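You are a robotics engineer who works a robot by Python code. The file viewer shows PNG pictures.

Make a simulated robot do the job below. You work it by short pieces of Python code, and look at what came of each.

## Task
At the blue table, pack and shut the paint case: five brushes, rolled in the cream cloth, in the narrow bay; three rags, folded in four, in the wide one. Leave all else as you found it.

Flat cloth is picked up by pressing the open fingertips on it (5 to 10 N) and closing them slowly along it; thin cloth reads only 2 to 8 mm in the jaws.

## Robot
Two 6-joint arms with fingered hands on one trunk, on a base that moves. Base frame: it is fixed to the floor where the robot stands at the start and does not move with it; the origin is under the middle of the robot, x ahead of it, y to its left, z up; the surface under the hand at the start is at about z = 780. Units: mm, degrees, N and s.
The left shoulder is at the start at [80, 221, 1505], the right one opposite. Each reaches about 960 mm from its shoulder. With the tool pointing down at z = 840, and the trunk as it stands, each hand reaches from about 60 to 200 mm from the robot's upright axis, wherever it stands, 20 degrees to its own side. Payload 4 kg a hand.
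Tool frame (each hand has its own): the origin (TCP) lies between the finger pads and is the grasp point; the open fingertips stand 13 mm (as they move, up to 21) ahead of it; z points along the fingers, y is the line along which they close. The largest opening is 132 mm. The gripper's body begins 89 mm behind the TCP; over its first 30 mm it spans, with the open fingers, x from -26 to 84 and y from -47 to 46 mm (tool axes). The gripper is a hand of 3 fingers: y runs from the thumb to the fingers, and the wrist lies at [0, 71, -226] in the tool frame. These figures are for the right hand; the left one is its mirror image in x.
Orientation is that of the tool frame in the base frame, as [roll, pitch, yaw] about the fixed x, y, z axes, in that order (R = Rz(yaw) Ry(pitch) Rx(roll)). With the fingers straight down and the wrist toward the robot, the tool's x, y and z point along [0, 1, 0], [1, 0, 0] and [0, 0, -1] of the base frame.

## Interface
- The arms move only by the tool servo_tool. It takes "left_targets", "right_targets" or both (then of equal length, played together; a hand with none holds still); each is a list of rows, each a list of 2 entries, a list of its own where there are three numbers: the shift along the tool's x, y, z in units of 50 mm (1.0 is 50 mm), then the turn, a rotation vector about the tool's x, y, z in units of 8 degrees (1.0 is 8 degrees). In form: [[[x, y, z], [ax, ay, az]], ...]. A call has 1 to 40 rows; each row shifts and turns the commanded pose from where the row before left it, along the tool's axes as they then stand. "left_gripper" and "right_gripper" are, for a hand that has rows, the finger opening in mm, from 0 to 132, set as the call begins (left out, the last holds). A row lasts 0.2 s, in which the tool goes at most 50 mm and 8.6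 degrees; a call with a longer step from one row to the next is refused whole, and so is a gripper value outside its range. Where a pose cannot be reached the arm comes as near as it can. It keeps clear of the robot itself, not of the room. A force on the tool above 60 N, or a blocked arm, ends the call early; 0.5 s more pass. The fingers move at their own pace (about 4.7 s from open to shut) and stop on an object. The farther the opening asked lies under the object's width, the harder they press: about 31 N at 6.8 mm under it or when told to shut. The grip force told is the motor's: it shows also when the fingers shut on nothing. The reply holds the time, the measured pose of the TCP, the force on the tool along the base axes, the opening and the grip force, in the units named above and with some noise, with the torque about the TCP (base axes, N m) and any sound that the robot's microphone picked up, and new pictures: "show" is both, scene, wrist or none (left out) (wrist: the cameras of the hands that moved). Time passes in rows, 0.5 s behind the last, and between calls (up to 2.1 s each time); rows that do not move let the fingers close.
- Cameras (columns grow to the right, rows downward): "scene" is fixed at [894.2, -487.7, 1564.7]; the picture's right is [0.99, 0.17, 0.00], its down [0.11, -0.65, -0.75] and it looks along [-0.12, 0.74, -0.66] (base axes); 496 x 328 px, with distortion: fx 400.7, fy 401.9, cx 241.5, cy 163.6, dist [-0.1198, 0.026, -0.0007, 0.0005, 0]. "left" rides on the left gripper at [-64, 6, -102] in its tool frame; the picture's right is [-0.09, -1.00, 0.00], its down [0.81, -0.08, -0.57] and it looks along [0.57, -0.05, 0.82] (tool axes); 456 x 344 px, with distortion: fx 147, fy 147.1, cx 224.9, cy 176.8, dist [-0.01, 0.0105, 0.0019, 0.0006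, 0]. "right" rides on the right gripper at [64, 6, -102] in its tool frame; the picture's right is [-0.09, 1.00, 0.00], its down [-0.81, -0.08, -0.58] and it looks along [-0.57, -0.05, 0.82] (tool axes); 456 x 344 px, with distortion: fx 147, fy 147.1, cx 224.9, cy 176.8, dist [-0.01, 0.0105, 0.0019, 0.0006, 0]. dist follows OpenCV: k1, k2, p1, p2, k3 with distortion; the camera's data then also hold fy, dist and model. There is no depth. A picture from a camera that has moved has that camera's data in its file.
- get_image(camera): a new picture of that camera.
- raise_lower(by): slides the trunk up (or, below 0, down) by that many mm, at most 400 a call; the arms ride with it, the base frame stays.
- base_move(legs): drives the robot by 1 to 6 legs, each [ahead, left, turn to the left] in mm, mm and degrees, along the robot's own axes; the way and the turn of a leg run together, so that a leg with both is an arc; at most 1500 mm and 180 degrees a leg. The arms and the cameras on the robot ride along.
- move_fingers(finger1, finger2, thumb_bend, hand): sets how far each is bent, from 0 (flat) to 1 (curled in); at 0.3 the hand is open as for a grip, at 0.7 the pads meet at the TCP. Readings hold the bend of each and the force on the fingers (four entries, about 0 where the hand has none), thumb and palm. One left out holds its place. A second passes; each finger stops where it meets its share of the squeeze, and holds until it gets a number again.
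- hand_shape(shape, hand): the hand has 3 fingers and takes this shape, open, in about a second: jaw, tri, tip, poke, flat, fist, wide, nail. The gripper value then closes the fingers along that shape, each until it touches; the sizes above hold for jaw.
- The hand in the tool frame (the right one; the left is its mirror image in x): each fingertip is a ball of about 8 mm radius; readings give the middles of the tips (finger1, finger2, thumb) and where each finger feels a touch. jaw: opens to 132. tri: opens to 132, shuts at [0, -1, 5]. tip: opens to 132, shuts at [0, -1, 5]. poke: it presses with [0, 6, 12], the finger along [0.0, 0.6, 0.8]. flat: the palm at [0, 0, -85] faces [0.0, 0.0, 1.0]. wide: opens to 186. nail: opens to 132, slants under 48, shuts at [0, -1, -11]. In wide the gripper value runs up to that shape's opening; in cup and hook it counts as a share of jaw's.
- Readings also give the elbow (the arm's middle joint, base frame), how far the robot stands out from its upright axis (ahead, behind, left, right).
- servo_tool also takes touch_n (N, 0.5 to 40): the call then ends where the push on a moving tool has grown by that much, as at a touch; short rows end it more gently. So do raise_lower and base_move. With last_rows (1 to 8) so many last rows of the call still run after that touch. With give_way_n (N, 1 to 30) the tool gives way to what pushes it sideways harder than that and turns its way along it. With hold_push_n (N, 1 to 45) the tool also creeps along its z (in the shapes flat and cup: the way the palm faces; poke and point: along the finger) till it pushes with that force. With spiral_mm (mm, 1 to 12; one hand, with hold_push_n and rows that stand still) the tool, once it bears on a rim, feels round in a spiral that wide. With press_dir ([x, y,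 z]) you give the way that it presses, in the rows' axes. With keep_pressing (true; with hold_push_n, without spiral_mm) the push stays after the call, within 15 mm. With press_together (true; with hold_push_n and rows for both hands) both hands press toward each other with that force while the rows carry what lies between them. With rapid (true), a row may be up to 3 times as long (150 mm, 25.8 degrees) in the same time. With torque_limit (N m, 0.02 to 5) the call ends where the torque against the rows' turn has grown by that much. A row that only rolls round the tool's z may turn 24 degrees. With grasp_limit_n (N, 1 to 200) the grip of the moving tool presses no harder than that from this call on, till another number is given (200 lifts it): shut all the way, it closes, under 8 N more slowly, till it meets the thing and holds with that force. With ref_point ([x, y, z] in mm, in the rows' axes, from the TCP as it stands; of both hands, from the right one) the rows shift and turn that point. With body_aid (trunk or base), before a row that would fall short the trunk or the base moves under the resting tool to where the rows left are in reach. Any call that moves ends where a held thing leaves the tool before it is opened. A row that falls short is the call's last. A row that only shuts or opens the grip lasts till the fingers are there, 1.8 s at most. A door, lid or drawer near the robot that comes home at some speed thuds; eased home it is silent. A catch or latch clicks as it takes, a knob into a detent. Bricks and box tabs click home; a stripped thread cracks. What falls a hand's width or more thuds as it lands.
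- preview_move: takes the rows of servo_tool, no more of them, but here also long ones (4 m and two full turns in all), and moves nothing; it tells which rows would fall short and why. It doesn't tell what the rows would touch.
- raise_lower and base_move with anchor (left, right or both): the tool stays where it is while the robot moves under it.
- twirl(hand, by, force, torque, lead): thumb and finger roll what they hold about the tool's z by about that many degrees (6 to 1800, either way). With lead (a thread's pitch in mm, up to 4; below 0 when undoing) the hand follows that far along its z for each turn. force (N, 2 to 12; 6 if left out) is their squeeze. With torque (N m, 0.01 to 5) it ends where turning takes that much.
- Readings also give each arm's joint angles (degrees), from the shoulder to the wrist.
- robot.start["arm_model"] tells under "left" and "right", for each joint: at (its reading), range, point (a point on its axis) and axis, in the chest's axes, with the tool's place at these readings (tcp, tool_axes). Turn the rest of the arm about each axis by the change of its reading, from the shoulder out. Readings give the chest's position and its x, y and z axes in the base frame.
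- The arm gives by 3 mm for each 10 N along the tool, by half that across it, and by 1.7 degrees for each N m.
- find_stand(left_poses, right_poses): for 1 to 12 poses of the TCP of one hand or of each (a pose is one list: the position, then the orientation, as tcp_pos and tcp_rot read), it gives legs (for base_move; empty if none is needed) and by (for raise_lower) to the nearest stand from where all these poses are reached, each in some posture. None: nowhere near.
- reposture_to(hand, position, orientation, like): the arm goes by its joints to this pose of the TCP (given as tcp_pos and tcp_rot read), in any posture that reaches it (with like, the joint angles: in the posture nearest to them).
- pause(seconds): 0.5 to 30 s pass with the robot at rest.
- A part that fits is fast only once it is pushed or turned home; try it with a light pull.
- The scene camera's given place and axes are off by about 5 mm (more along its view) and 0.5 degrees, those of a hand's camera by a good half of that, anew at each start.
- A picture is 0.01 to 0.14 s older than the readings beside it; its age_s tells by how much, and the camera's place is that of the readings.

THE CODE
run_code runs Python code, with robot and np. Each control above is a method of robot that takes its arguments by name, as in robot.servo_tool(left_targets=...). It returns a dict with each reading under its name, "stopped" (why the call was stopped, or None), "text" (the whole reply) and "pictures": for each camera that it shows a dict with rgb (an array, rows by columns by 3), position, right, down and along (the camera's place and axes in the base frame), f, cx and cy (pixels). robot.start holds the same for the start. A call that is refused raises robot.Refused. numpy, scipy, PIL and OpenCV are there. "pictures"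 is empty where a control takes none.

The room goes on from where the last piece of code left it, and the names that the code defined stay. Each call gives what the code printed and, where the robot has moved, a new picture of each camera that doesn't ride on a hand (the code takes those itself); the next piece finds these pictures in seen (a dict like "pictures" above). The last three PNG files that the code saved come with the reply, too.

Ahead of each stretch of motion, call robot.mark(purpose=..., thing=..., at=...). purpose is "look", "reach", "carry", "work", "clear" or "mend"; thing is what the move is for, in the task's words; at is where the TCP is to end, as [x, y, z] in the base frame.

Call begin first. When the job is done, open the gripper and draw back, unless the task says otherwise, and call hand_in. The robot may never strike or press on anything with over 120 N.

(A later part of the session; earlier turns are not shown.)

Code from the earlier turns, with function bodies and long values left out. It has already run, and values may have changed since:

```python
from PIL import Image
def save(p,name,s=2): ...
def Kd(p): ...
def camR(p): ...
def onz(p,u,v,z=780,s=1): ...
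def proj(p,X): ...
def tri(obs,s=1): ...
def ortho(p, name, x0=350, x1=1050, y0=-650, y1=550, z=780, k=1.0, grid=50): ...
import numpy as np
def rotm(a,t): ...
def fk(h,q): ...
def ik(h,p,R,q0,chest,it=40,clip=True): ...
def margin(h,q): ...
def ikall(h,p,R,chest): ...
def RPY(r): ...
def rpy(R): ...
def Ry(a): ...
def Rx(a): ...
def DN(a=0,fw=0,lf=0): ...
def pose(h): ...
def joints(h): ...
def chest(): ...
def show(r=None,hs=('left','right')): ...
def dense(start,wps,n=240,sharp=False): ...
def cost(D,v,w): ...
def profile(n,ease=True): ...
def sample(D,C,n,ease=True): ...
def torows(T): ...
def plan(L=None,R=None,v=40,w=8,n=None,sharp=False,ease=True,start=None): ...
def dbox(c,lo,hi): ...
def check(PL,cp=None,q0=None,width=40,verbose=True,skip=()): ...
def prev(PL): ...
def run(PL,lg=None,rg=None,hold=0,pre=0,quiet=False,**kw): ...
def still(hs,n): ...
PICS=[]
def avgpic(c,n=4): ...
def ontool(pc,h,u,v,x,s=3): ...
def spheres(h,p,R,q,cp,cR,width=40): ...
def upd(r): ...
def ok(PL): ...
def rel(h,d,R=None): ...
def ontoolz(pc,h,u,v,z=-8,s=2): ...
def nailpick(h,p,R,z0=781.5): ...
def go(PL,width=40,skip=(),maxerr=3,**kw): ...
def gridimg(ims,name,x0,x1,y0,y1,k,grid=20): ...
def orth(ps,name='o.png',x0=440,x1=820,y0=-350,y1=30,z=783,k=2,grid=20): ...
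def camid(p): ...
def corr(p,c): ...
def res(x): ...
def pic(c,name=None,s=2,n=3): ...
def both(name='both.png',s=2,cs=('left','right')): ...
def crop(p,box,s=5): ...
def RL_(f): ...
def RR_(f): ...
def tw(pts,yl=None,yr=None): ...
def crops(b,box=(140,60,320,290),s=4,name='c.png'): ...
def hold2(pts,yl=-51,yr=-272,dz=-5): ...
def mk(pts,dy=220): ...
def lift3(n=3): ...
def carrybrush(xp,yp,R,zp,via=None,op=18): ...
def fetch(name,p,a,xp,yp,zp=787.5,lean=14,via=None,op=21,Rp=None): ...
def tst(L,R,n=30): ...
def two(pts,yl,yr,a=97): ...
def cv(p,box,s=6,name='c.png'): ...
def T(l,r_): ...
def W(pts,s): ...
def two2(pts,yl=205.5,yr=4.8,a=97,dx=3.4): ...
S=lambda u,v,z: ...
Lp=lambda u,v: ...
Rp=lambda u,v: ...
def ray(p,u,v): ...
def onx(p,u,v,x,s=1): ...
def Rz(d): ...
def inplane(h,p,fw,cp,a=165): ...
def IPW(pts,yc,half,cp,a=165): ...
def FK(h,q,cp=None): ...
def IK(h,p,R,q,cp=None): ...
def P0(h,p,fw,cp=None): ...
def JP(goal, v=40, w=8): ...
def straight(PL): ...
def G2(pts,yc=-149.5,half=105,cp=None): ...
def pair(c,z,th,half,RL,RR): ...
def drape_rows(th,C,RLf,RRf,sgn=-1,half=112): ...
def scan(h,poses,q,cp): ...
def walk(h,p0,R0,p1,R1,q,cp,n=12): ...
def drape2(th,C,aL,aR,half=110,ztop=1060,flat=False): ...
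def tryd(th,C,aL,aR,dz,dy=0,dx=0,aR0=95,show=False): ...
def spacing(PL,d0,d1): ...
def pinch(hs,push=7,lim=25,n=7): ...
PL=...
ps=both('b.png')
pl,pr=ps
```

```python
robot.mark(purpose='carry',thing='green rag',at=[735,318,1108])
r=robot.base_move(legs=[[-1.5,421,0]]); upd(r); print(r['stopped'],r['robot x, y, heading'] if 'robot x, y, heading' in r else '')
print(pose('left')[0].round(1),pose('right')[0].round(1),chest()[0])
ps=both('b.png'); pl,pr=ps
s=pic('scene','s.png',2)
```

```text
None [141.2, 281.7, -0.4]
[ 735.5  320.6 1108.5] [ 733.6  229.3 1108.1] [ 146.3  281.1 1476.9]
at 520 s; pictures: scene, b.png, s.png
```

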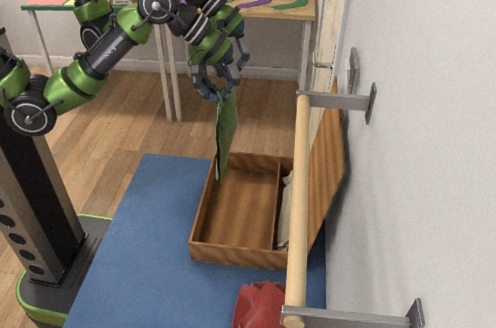

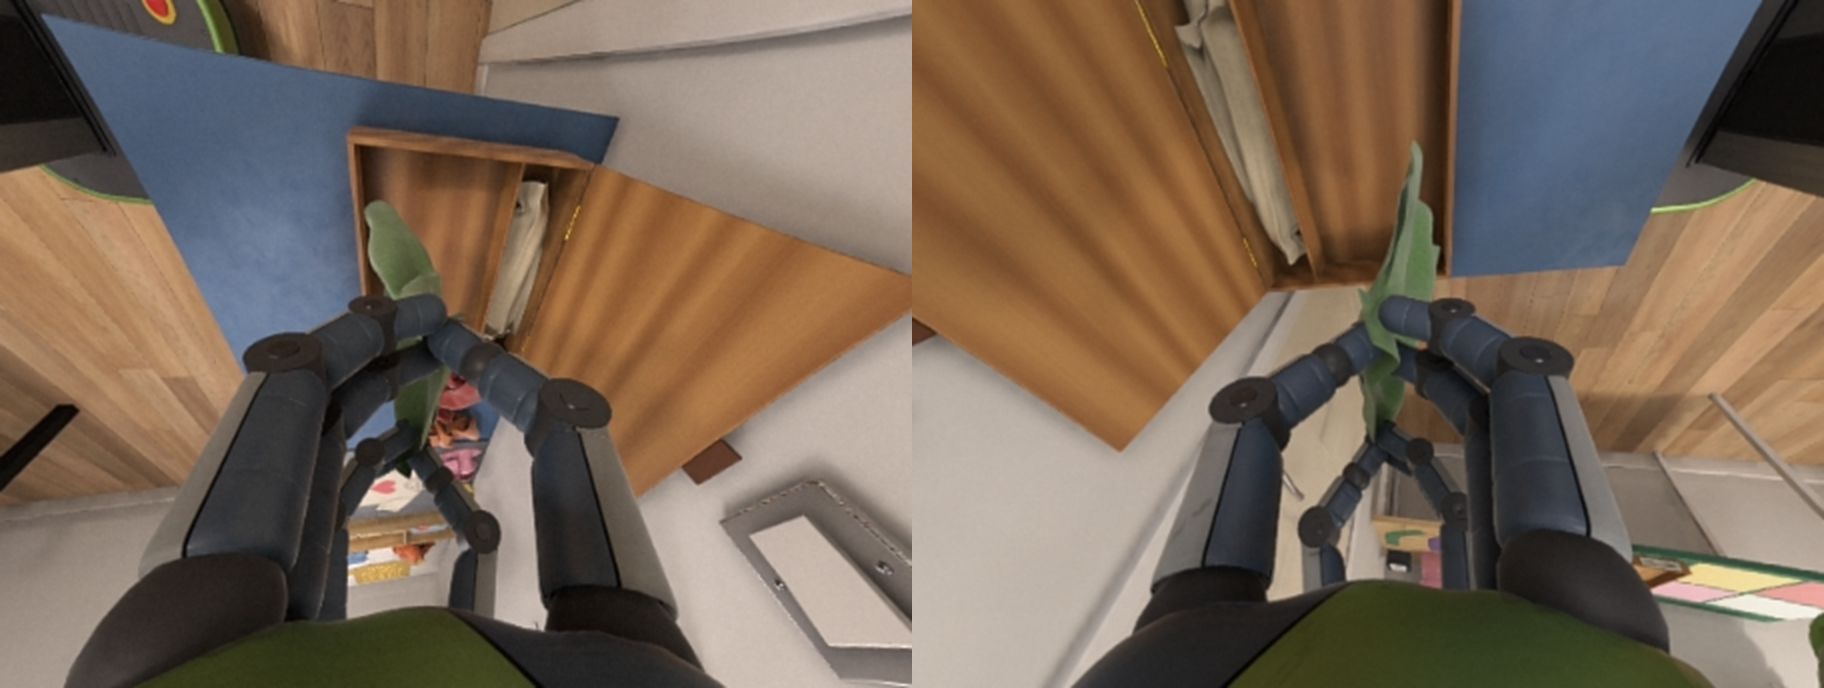

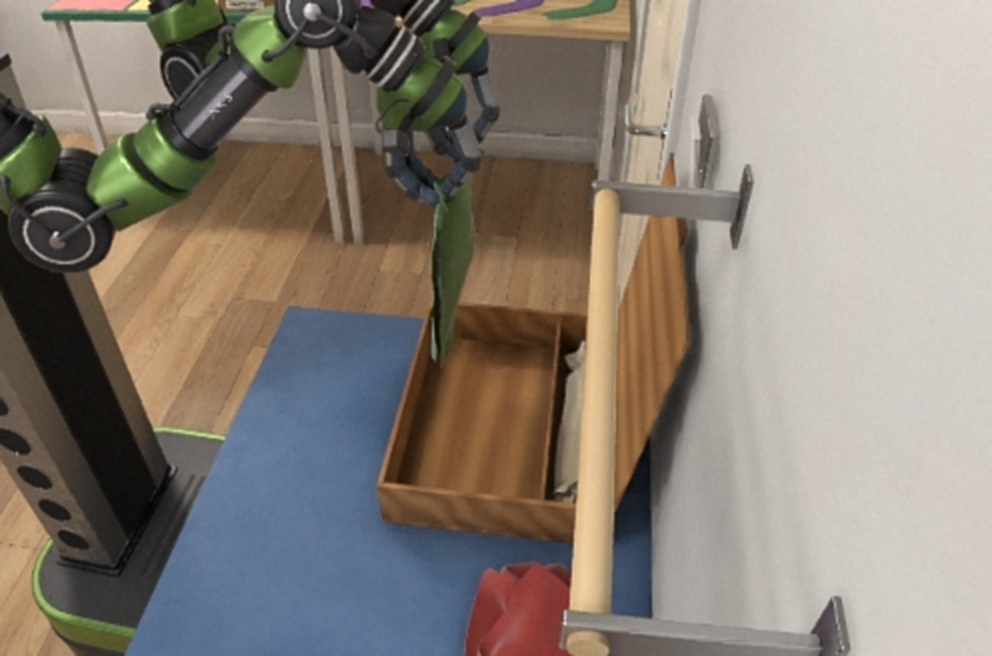

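```python
print('lower right',tri([(s,438,362),(pr,1413-912,141)],2))
print('lower left',onz(pl,380,203,878,2),onz(pl,366,212,878,2))
for nm,p,u,v,z in [('front-in L',pl,356,143,850),('front-in',pl,361,260,850),('div L',pl,521,166,838),('div',pl,488,310,838),('divR',pr,1312-912,262,838),('divR2',pr,1240-912,30,838),('frontR',pr,1446-912,270,850),('frontR2',pr,1451-912,30,850)]:
    print(nm,onz(p,u,v,z,2).round())
```

```text
lower right (array([720.8, 197. , 879.3]), [1.5, 1.5])
lower left [708.4 302.2 878. ] [694.6 292.4 878. ]
front-in L [686. 345. 850.]
front-in [684. 227. 850.]
div L [859. 343. 838.]
div [867. 152. 838.]
divR [861. 322. 838.]
divR2 [868. 105. 838.]
frontR [683. 339. 850.]
frontR2 [690. 133. 850.]
at 520 s; pictures: none, as the robot has not moved
```

```python
def two(seq,yc,half,tilt=8):
    L=[((x,yc+half,z),DN(-178,fw,-tilt)) for x,z,fw in seq]; R=[((x,yc-half,z),DN(179,fw,tilt)) for x,z,fw in seq]
    return L,R
robot.mark(purpose='work',thing='green rag (second fold, in the wide bay)',at=[790,318,862])
L,R=two([(800,1095,10),(850,1060,10),(868,1030,10),(864,1010,10),(838,980,8),(795,942,6),(750,905,4),(730,890,3),(752,885,3),(790,862,3)],273.5,44.5)
PL=plan(L=L,R=R,v=22)
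r=go(PL,width=0)
ps=both('b.png'); pl,pr=ps
s=pic('scene'); cv(s,(180,110,320,270),6,'s.png')
```

```text
left rows 22 ikerr 0.3 margin 15 maxstep 6 qend [ -17.   21.   65.  -11.  -44. -152.] {('finger', 'cleft'): (12, 22)}
right rows 22 ikerr 0.3 margin 12 maxstep 6 qend [ -16.   21.   66.   -8.  -44. -156.] {}
  arms gap (-21, 4, 'wrist', 'wrist')
t 525.2 stopped None base [141.2, 282.2, -0.4] chest [146.9, 284.3, 1476.9] 
  left [789.8, 318.8, 862.2] [-177.3, -8.2, -87.7] F [0.2, 0.1, 0.6] w 0.0 g 25.4 q [ -17.9   20.4   66.8  -11.4  -44.8 -151.4] ff [0.1, 0.1, 0.0, 0.1, 0.0, 0.0]
  right [790.1, 230.7, 862.1] [-177.2, 7.8, -91.2] F [0.6, 0.8, -0.9] w 3.8 g 25.2 q [ -16.3   19.8   67.6   -8.8  -44.5 -155.8] ff [0.0, 0.0, 0.0, 0.1, 0.0, 0.1]
at 525 s; pictures: scene, b.png, s.png
```

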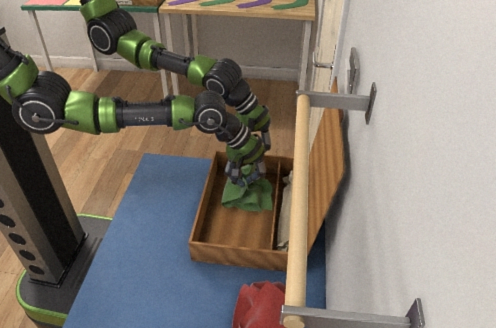

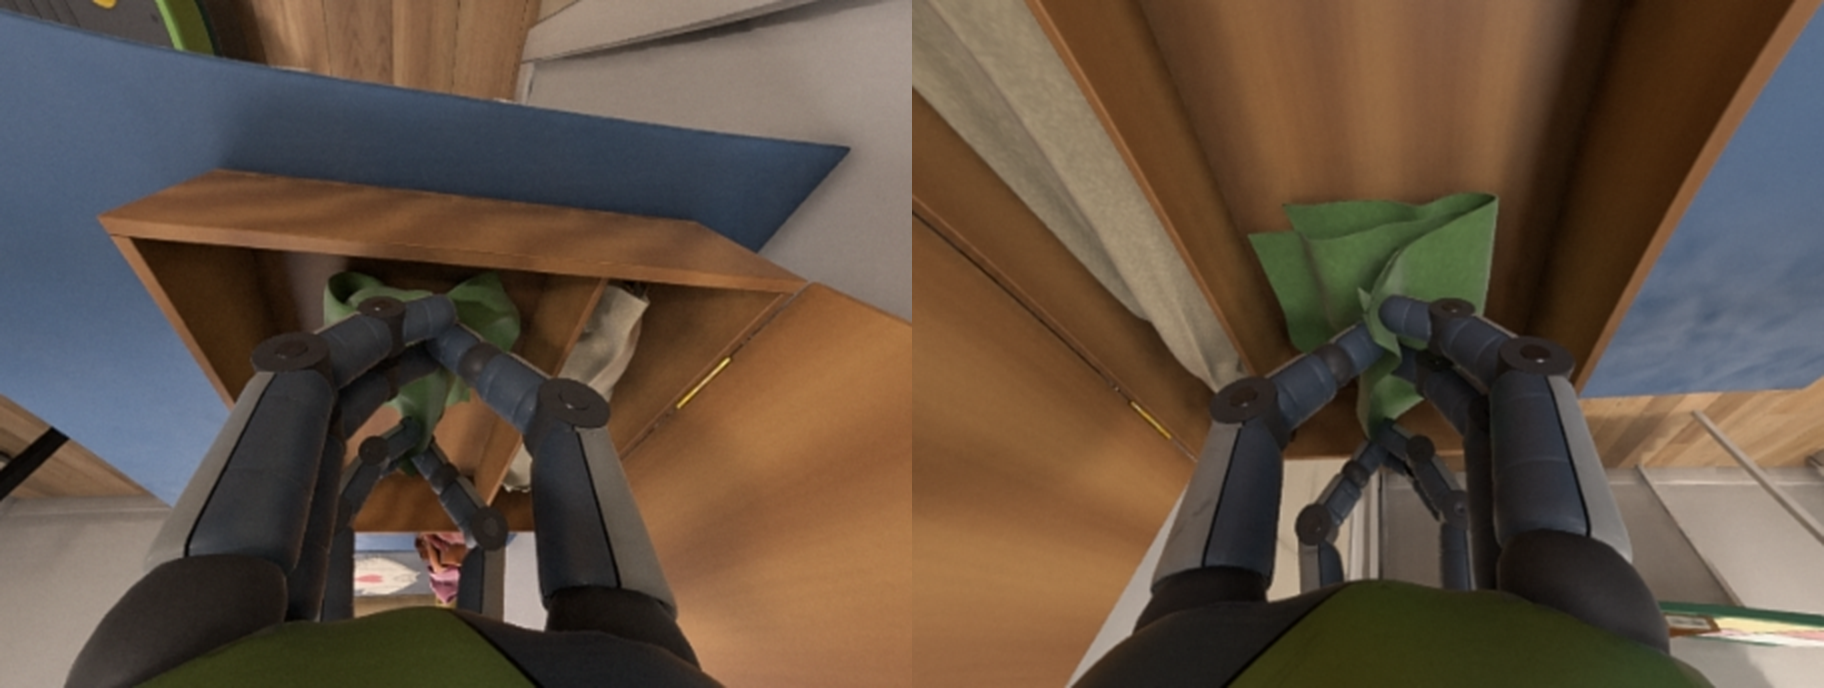

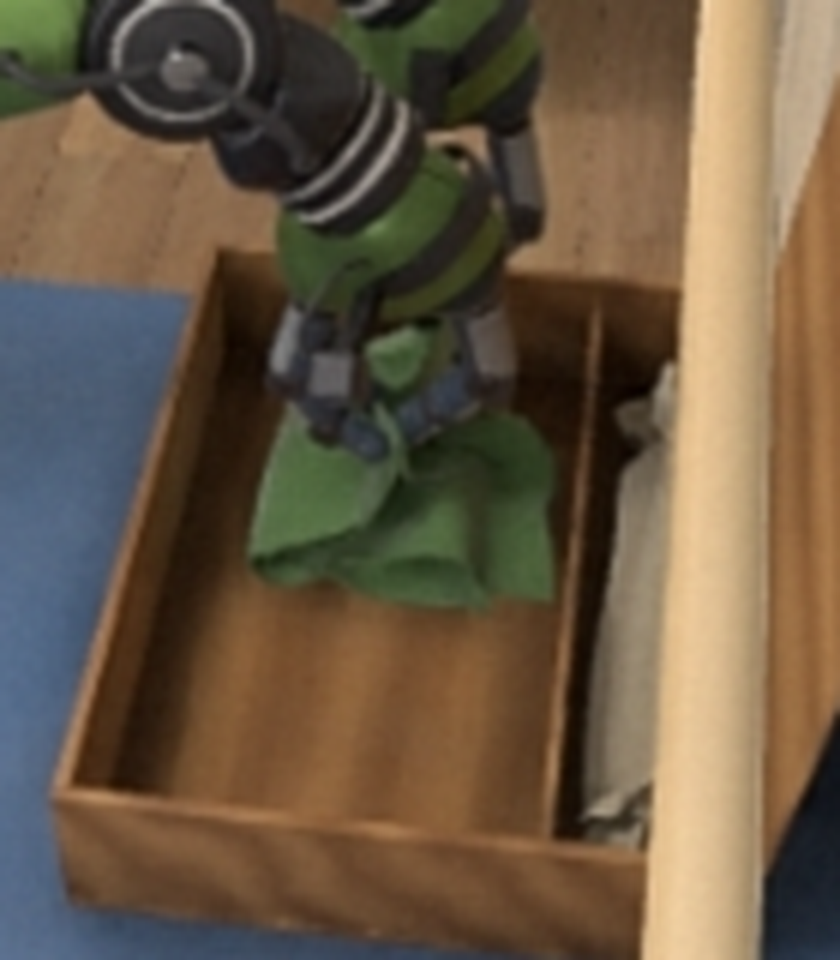

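```python
print(onz(pr,1249-912,235,790,2),onz(pr,1284-912,204,792,2),onz(pr,1497-912,197,797,2),onz(pl,518,320,792,2),onz(pl,495,274,795,2))
L,R=two([(818,840,4),(832,820,6)],269,44.5,tilt=5)
PL=plan(L=L,R=R,v=14)
r=go(PL,width=24)
ps=both('b.png'); pl,pr=ps
s=pic('scene'); cv(s,(180,110,320,270),6,'s.png')
```

```text
[855.4 208.4 790. ] [829.9 194.1 792. ] [723.2 200.7 797. ] [849.5 284.9 792. ] [824.6 318.2 795. ]
left rows 6 ikerr 0.2 margin 21 maxstep 5 qend [ -18.   32.   39.  -24.  -29. -141.] {('finger', 'cleft'): (12, 0), ('finger', 'cdiv'): (-8, 6)}
right rows 6 ikerr 0.1 margin 16 maxstep 5 qend [ -16.   30.   43.  -18.  -29. -149.] {('finger', 'cdiv'): (-8, 6)}
  arms gap (-37, 4, 'wrist', 'wrist')
t 527.0 stopped None base [141.2, 282.2, -0.4] chest [146.2, 284.3, 1476.9] 
  left [832.0, 312.9, 820.7] [-174.1, -5.2, -88.3] F [-2.2, 0.3, 2.1] w 0.0 g 24.7 q [ -18.6   30.8   42.3  -23.   -29.9 -141.7] ff [0.1, 0.0, 0.0, 0.1, 2.7, 0.0]
  right [831.5, 224.6, 820.4] [-174.1, 5.3, -90.9] F [-0.1, 0.4, -0.6] w 3.8 g 24.7 q [ -15.8   28.8   45.6  -16.7  -29.7 -150.2] ff [0.0, 0.0, 0.0, 0.1, 0.0, 0.1]
at 527 s; pictures: scene, b.png, s.png
```

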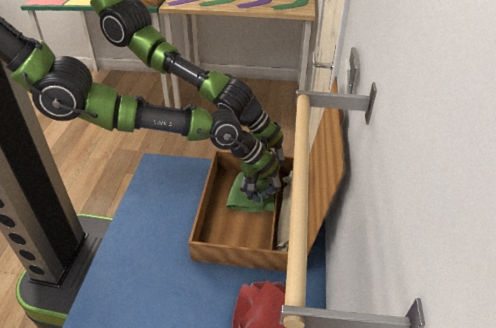

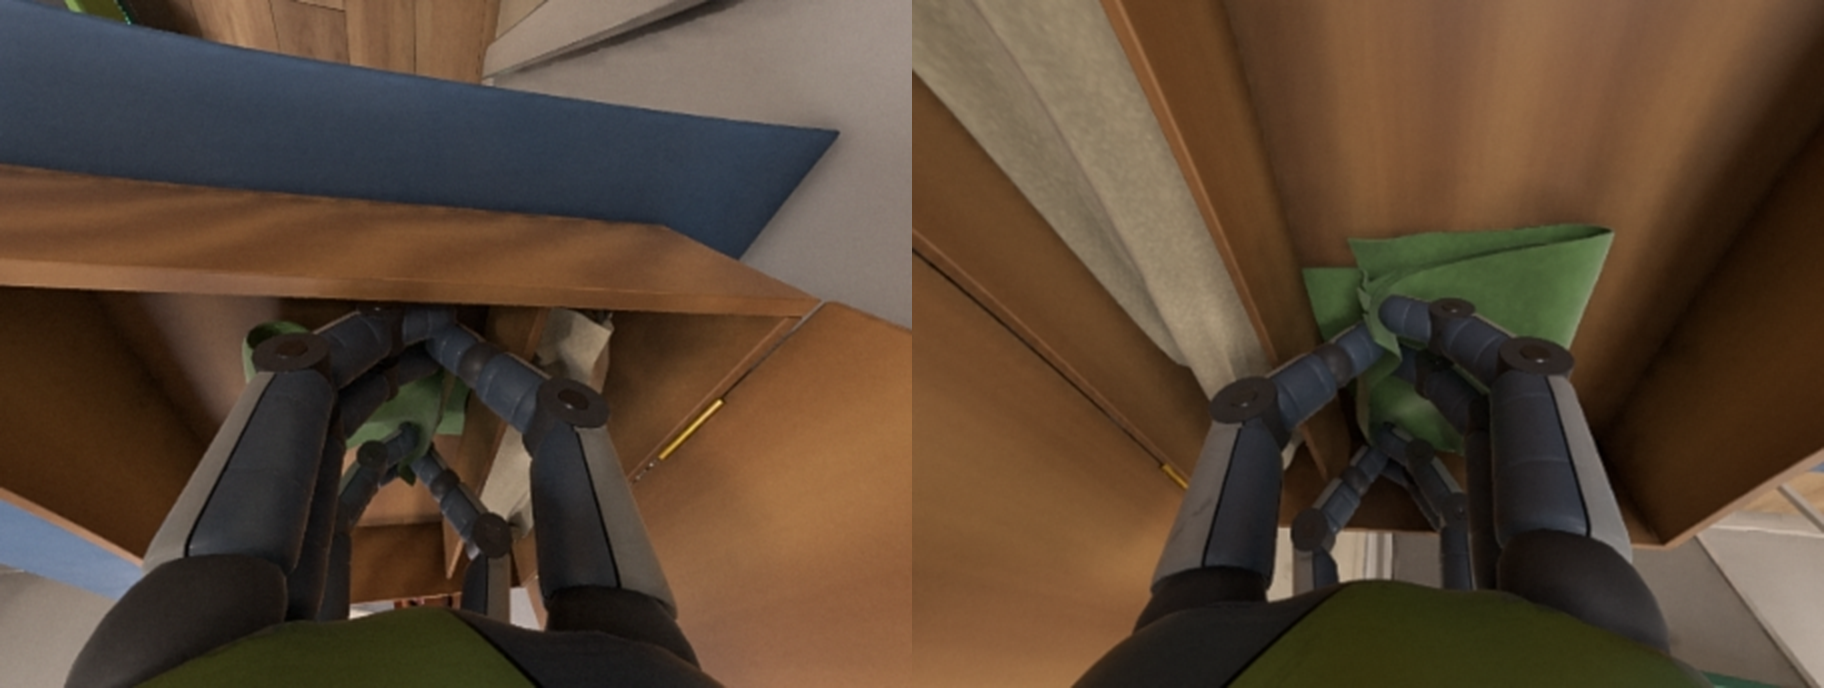

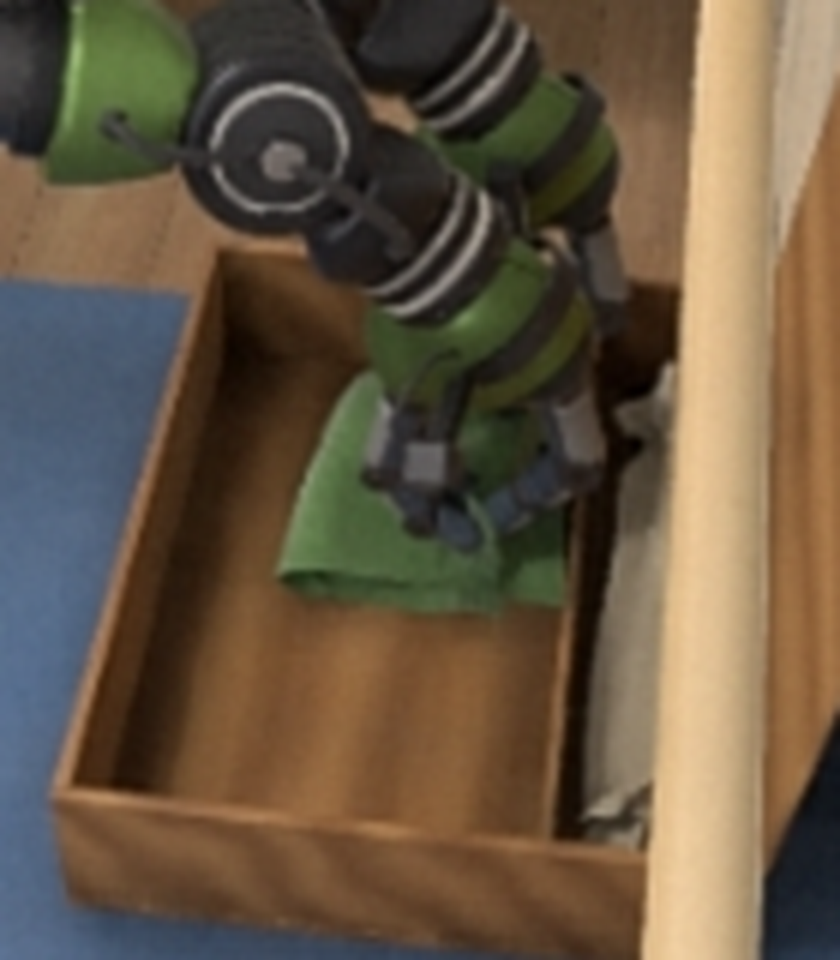

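```python
robot.mark(purpose='clear',thing='green rag',at=[790,313,950])
PL1=plan(L=[((829,313,834),DN(-178,6,-5))],R=[((829,224.5,832),DN(179,6,5))],n=2,ease=False)
st={h:PL1[h][-1] for h in PL1}
L,R=two([(829,875,6),(800,950,6)],269,46,tilt=7)
PL2=plan(L=L,R=R,start=st,v=35)
PL={h:PL1[h]+[PL1[h][-1]]*3+PL2[h][1:] for h in PL1}
r=go(PL,width=22,lg=22,rg=24)
ps=both('b.png'); pl,pr=ps
s=pic('scene'); cv(s,(180,110,320,270),6,'s.png')
orth([pl,pr,s],'o.png',x0=670,x1=890,y0=150,y1=360,z=797,k=2)
```

```text
left rows 10 ikerr 0.2 margin 19 maxstep 8 qend [ -19.   21.   80.  -12.  -56. -153.] {('finger', 'cleft'): (14, 0), ('finger', 'cdiv'): (-7, 0)}
right rows 10 ikerr 0.2 margin 13 maxstep 8 qend [ -16.   20.   81.   -8.  -55. -159.] {('finger', 'cdiv'): (-7, 0)}
  arms gap (-37, 5, 'wrist', 'wrist')
t 529.5 stopped None base [141.2, 282.2, -0.4] chest [146.0, 284.2, 1476.9] 
  left [800.0, 315.3, 949.6] [-174.5, -7.1, -87.8] F [-0.4, -0.3, -0.3] w 22.3 g 0.0 q [ -18.8   20.2   80.9  -12.4  -56.5 -153.2] ff [0.0, 0.0, 0.1, 0.0, 0.0, 0.0]
  right [800.4, 223.2, 949.6] [-173.9, 7.0, -90.9] F [0.7, 0.6, -1.1] w 22.9 g 0.0 q [ -16.    18.9   82.7   -8.8  -55.7 -158.5] ff [0.0, 0.0, 0.0, 0.0, 0.0, 0.1]
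at 529 s; pictures: scene, b.png, s.png, o.png
```

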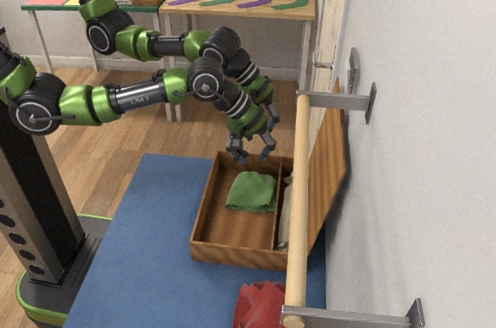

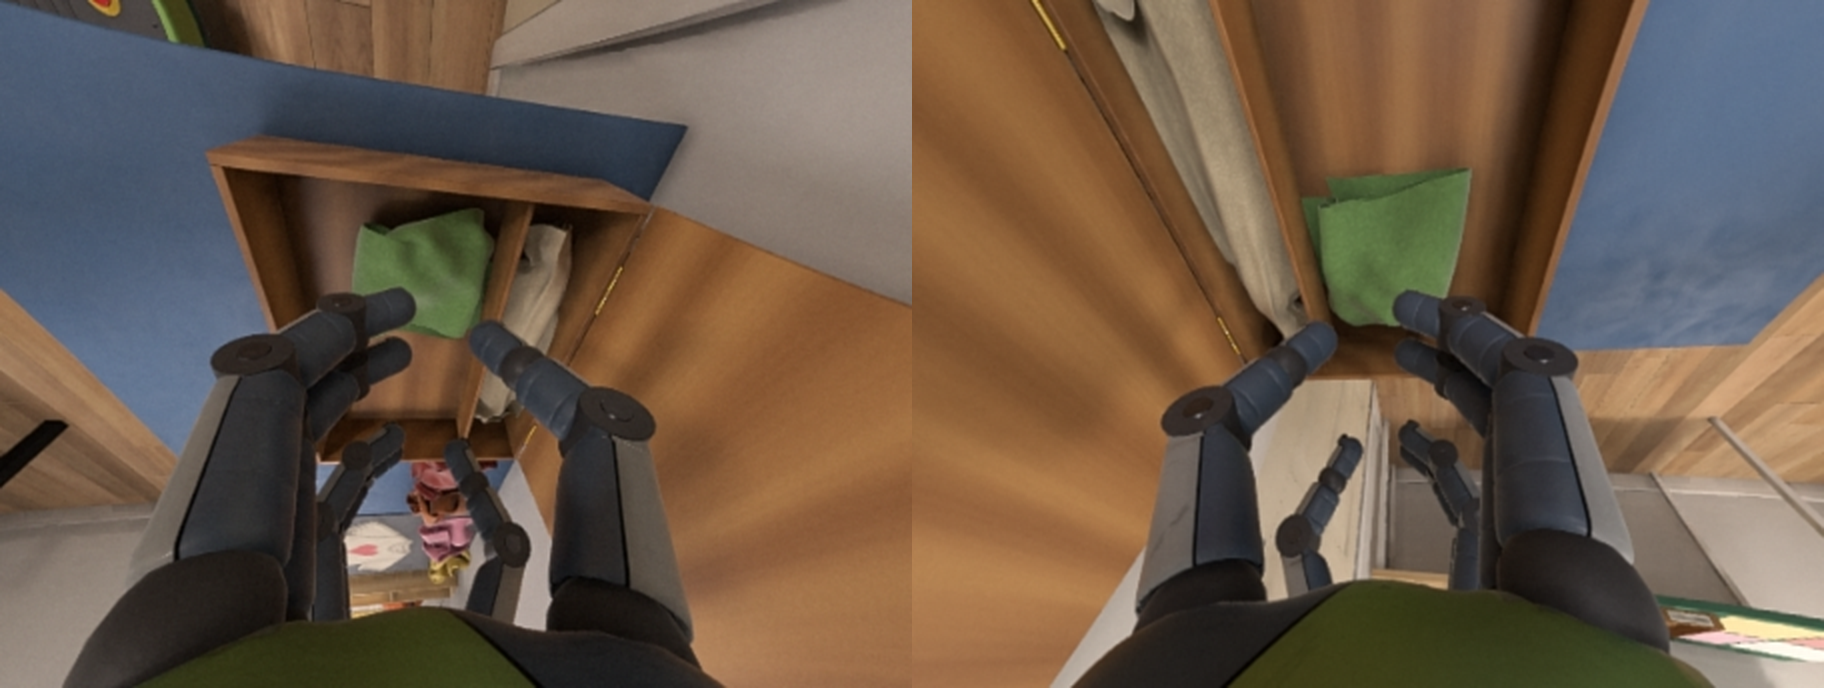

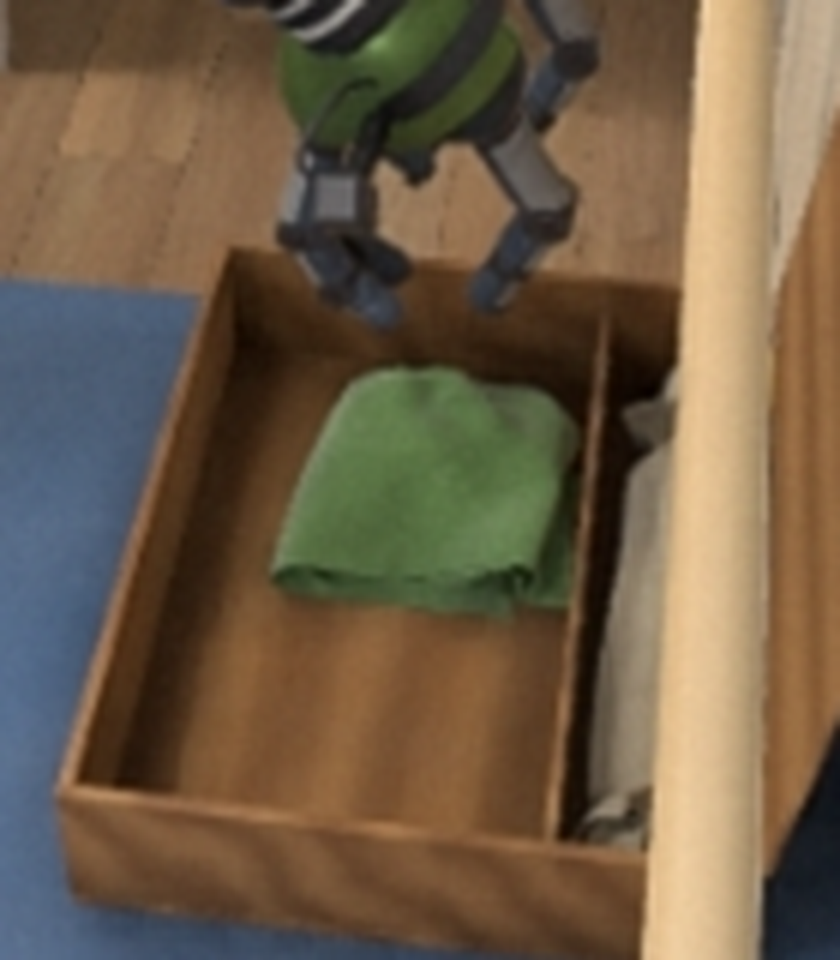

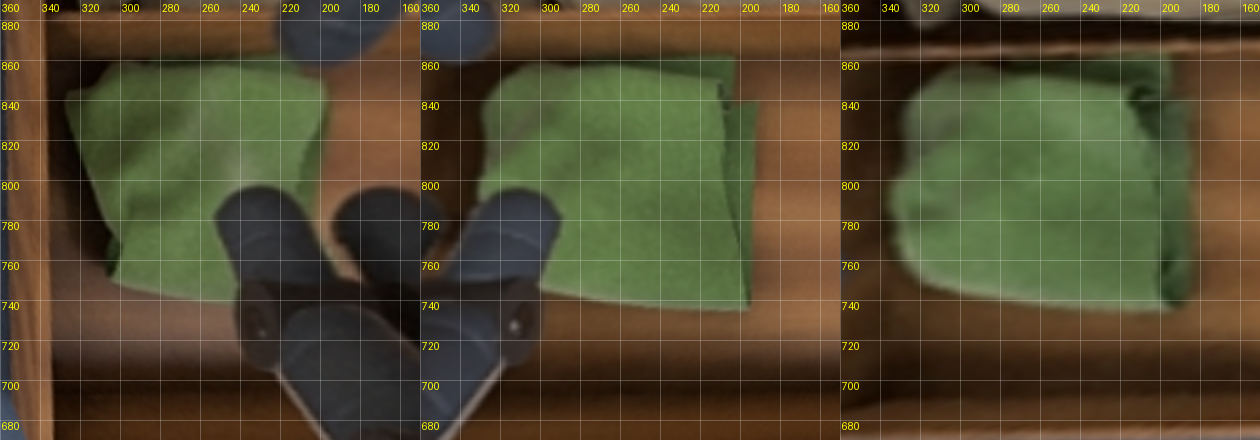

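```python
for i in range(len(PICS)-32,len(PICS)): print(i,PICS[i]['cam'],np.round(PICS[i]['position']))
```

```text
240 right [ 611. -268.  898.]
241 left [670.  18. 951.]
242 right [ 611. -269.  954.]
243 left [ 413. -144. 1100.]
244 right [ 676. -321. 1158.]
245 left [459. -74. 940.]
246 right [ 715. -248.  966.]
247 left [ 459. -125.  883.]
248 right [ 735. -274.  899.]
249 left [557.  -6. 961.]
250 right [ 541. -279.  966.]
251 left [570. -51. 890.]
252 right [ 527. -301.  958.]
253 scene [ 895. -490. 1565.]
254 left [753. -25. 941.]
255 right [ 733. -278.  949.]
256 left [754. -36. 891.]
257 right [ 736. -266.  895.]
258 left [ 715.  -25. 1196.]
259 right [ 708. -273. 1199.]
260 left [ 716.  399. 1196.]
261 right [ 708.  152. 1199.]
262 scene [ 895. -490. 1565.]
263 left [781. 397. 952.]
264 right [777. 152. 956.]
265 scene [ 895. -490. 1565.]
266 left [818. 386. 914.]
267 right [814. 151. 917.]
268 scene [ 895. -490. 1565.]
269 left [ 786.  392. 1040.]
270 right [ 782.  147. 1044.]
271 scene [ 895. -490. 1565.]
at 529 s; pictures: none, as the robot has not moved
```

```python
def sheet(items,name):
    ims=[]
    for p,box,s in items:
        x0,y0,x1,y1=box; ims.append(np.array(Image.fromarray(p['rgb'][y0:y1,x0:x1]).resize(((x1-x0)*s,(y1-y0)*s),Image.BICUBIC)))
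    H=max(i.shape[0] for i in ims); Image.fromarray(np.hstack([np.pad(i,((0,H-i.shape[0]),(0,0),(0,0))) for i in ims])).save(name)
sheet([(PICS[254],(260,0,456,200),4),(PICS[258],(220,25,305,170),6),(PICS[259],(135,0,230,160),5)],'c.png')
orth([PICS[254],PICS[258],PICS[259]],'o.png',x0=780,x1=1000,y0=-240,y1=30,z=790,k=2)
```

```text
at 529 s; pictures: c.png, o.png
```

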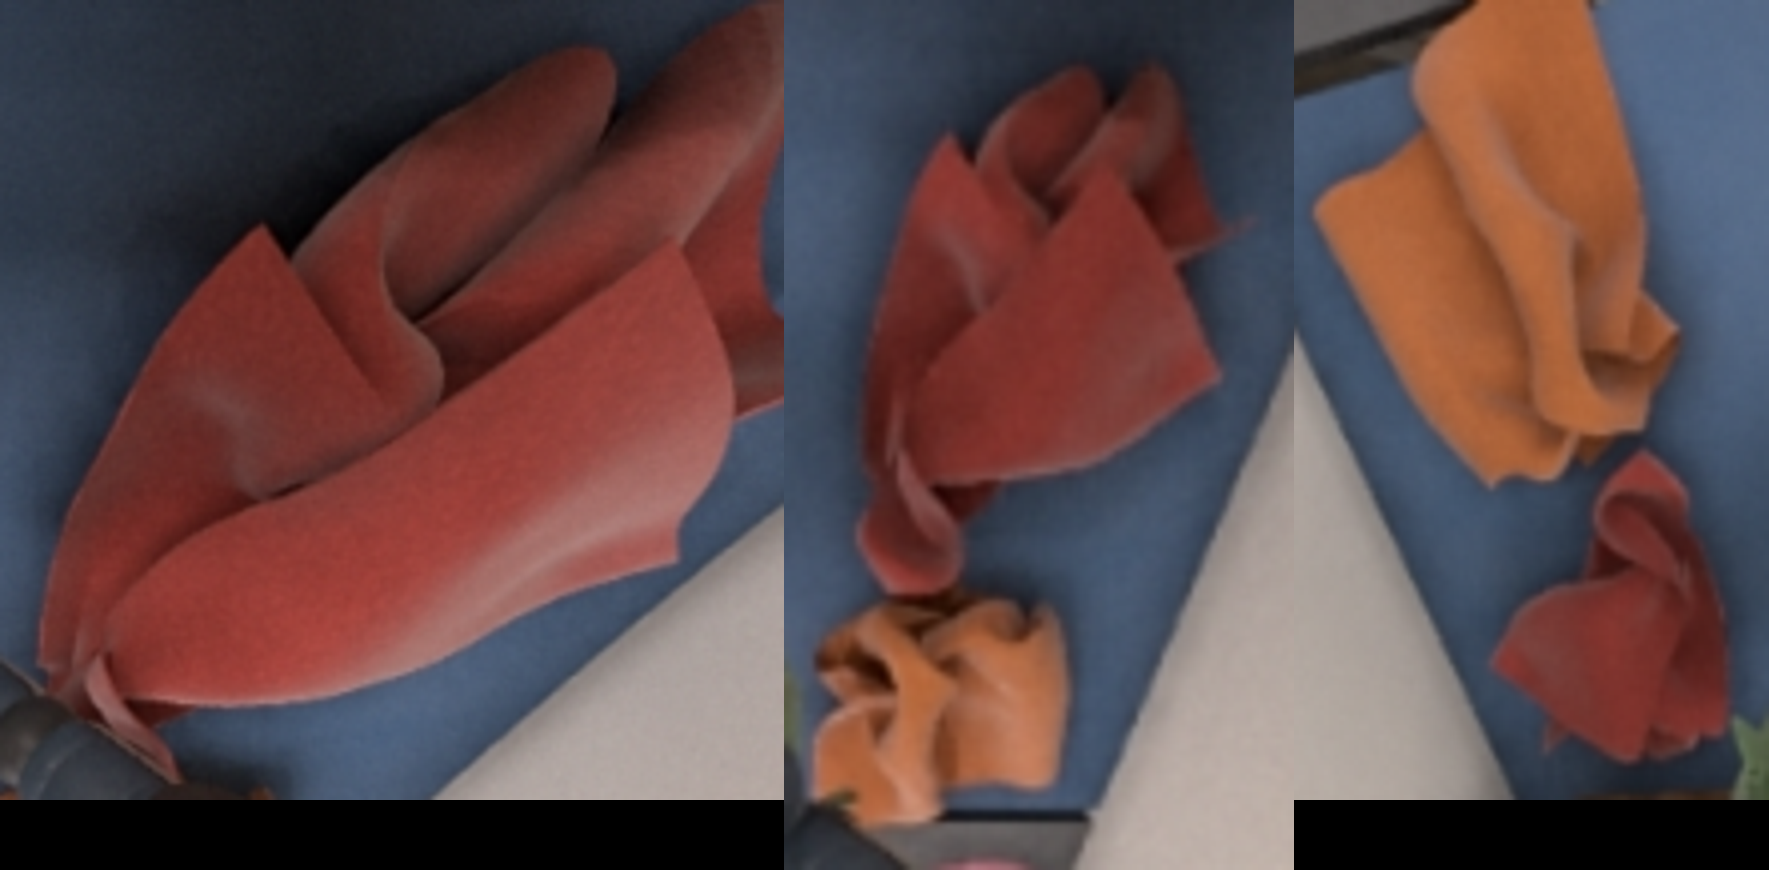

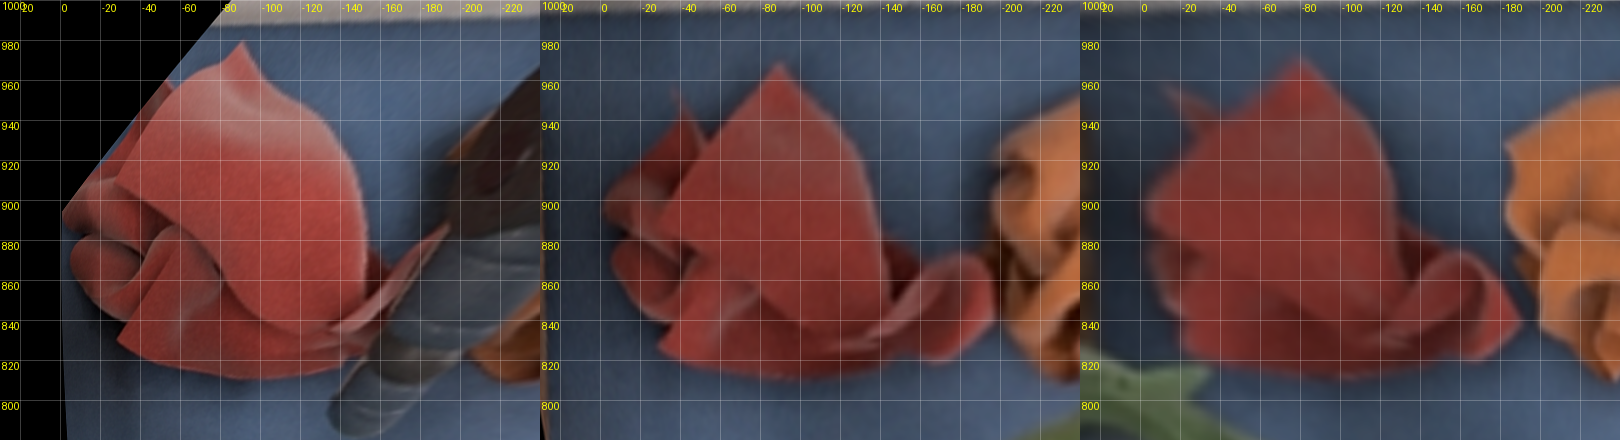

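```python
robot.mark(purpose='reach',thing='red rag',at=[800,-110,950])
r=robot.base_move(legs=[[3,-427,0]]); upd(r); print(r['stopped'],r['robot x, y, heading'])
print(pose('left')[0].round(1),pose('right')[0].round(1),chest()[0])
ps=both('b.png'); pl,pr=ps
orth([pl,pr],'o.png',x0=780,x1=1000,y0=-360,y1=30,z=790,k=2)
```

```text
None [143.0, -142.1, -0.3]
[ 800.7 -106.7  949.3] [ 800.8 -198.9  949.8] [ 147.  -137.3 1476.9]
at 532 s; pictures: scene, b.png, o.png
```

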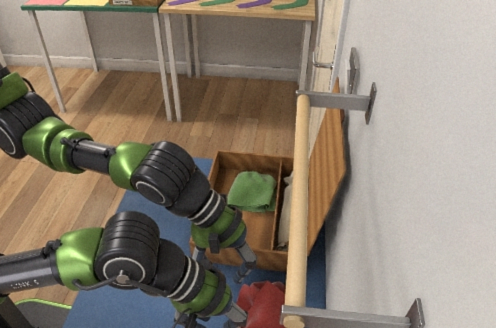

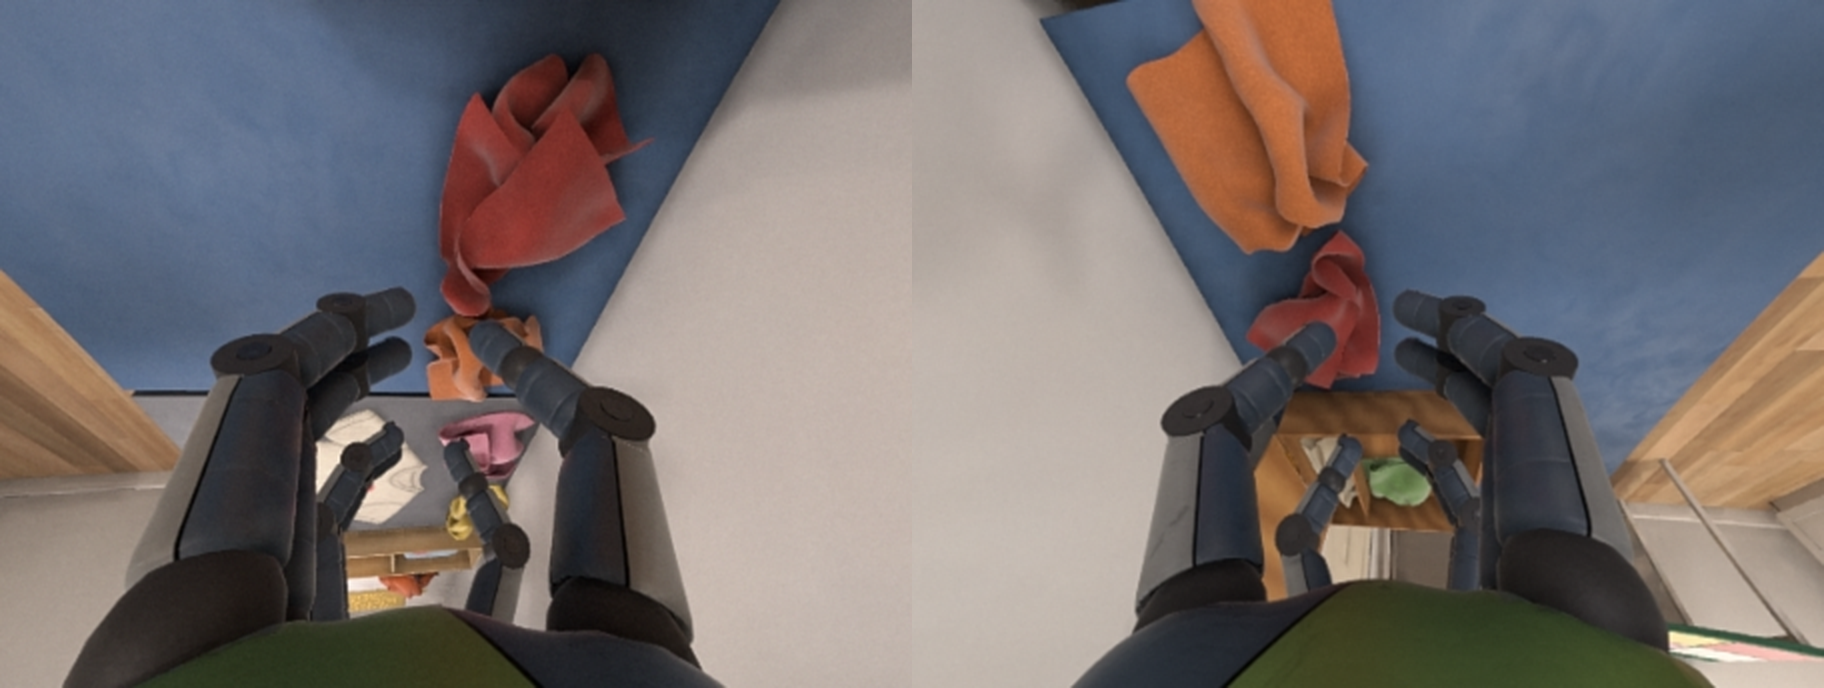

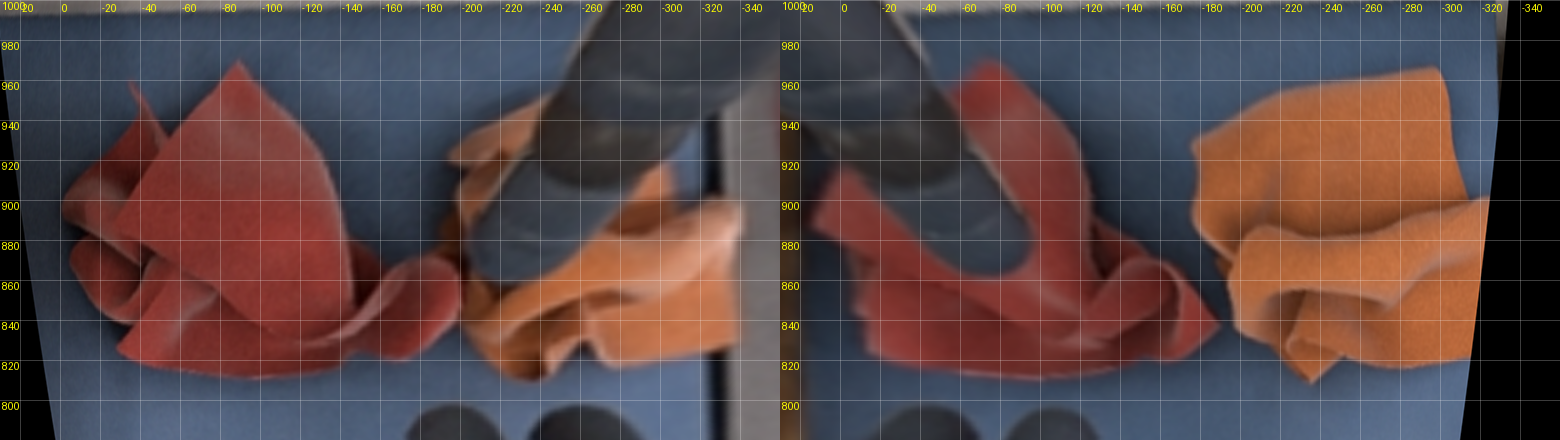

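```python
def hi(c,n=10):
    return pic(c,n=n)
pl=hi('left'); pr=hi('right')
def enh(p,box,s,g=0.7):
    x0,y0,x1,y1=box; a=p['rgb'][y0:y1,x0:x1].astype(float)/255
    a=np.clip(a/np.percentile(a,99.5),0,1)**g
    return np.array(Image.fromarray((a*255).astype(np.uint8)).resize(((x1-x0)*s,(y1-y0)*s),Image.LANCZOS))
def sheet(items,name):
    ims=[enh(*it) for it in items]
    H=max(i.shape[0] for i in ims); Image.fromarray(np.hstack([np.pad(i,((0,H-i.shape[0]),(0,0),(0,0))) for i in ims])).save(name)
sheet([(pl,(212,20,332,165),7),(pr,(160,105,240,200),10)],'c.png')
sheet([(PICS[256],(270,0,456,260),4),(PICS[257],(80,170,200,290),8)],'c2.png')
sheet([(PICS[241],(300,100,456,250),6),(PICS[242],(260,200,420,280),5)],'c3.png')
```

```text
at 532 s; pictures: c.png, c2.png, c3.png
```

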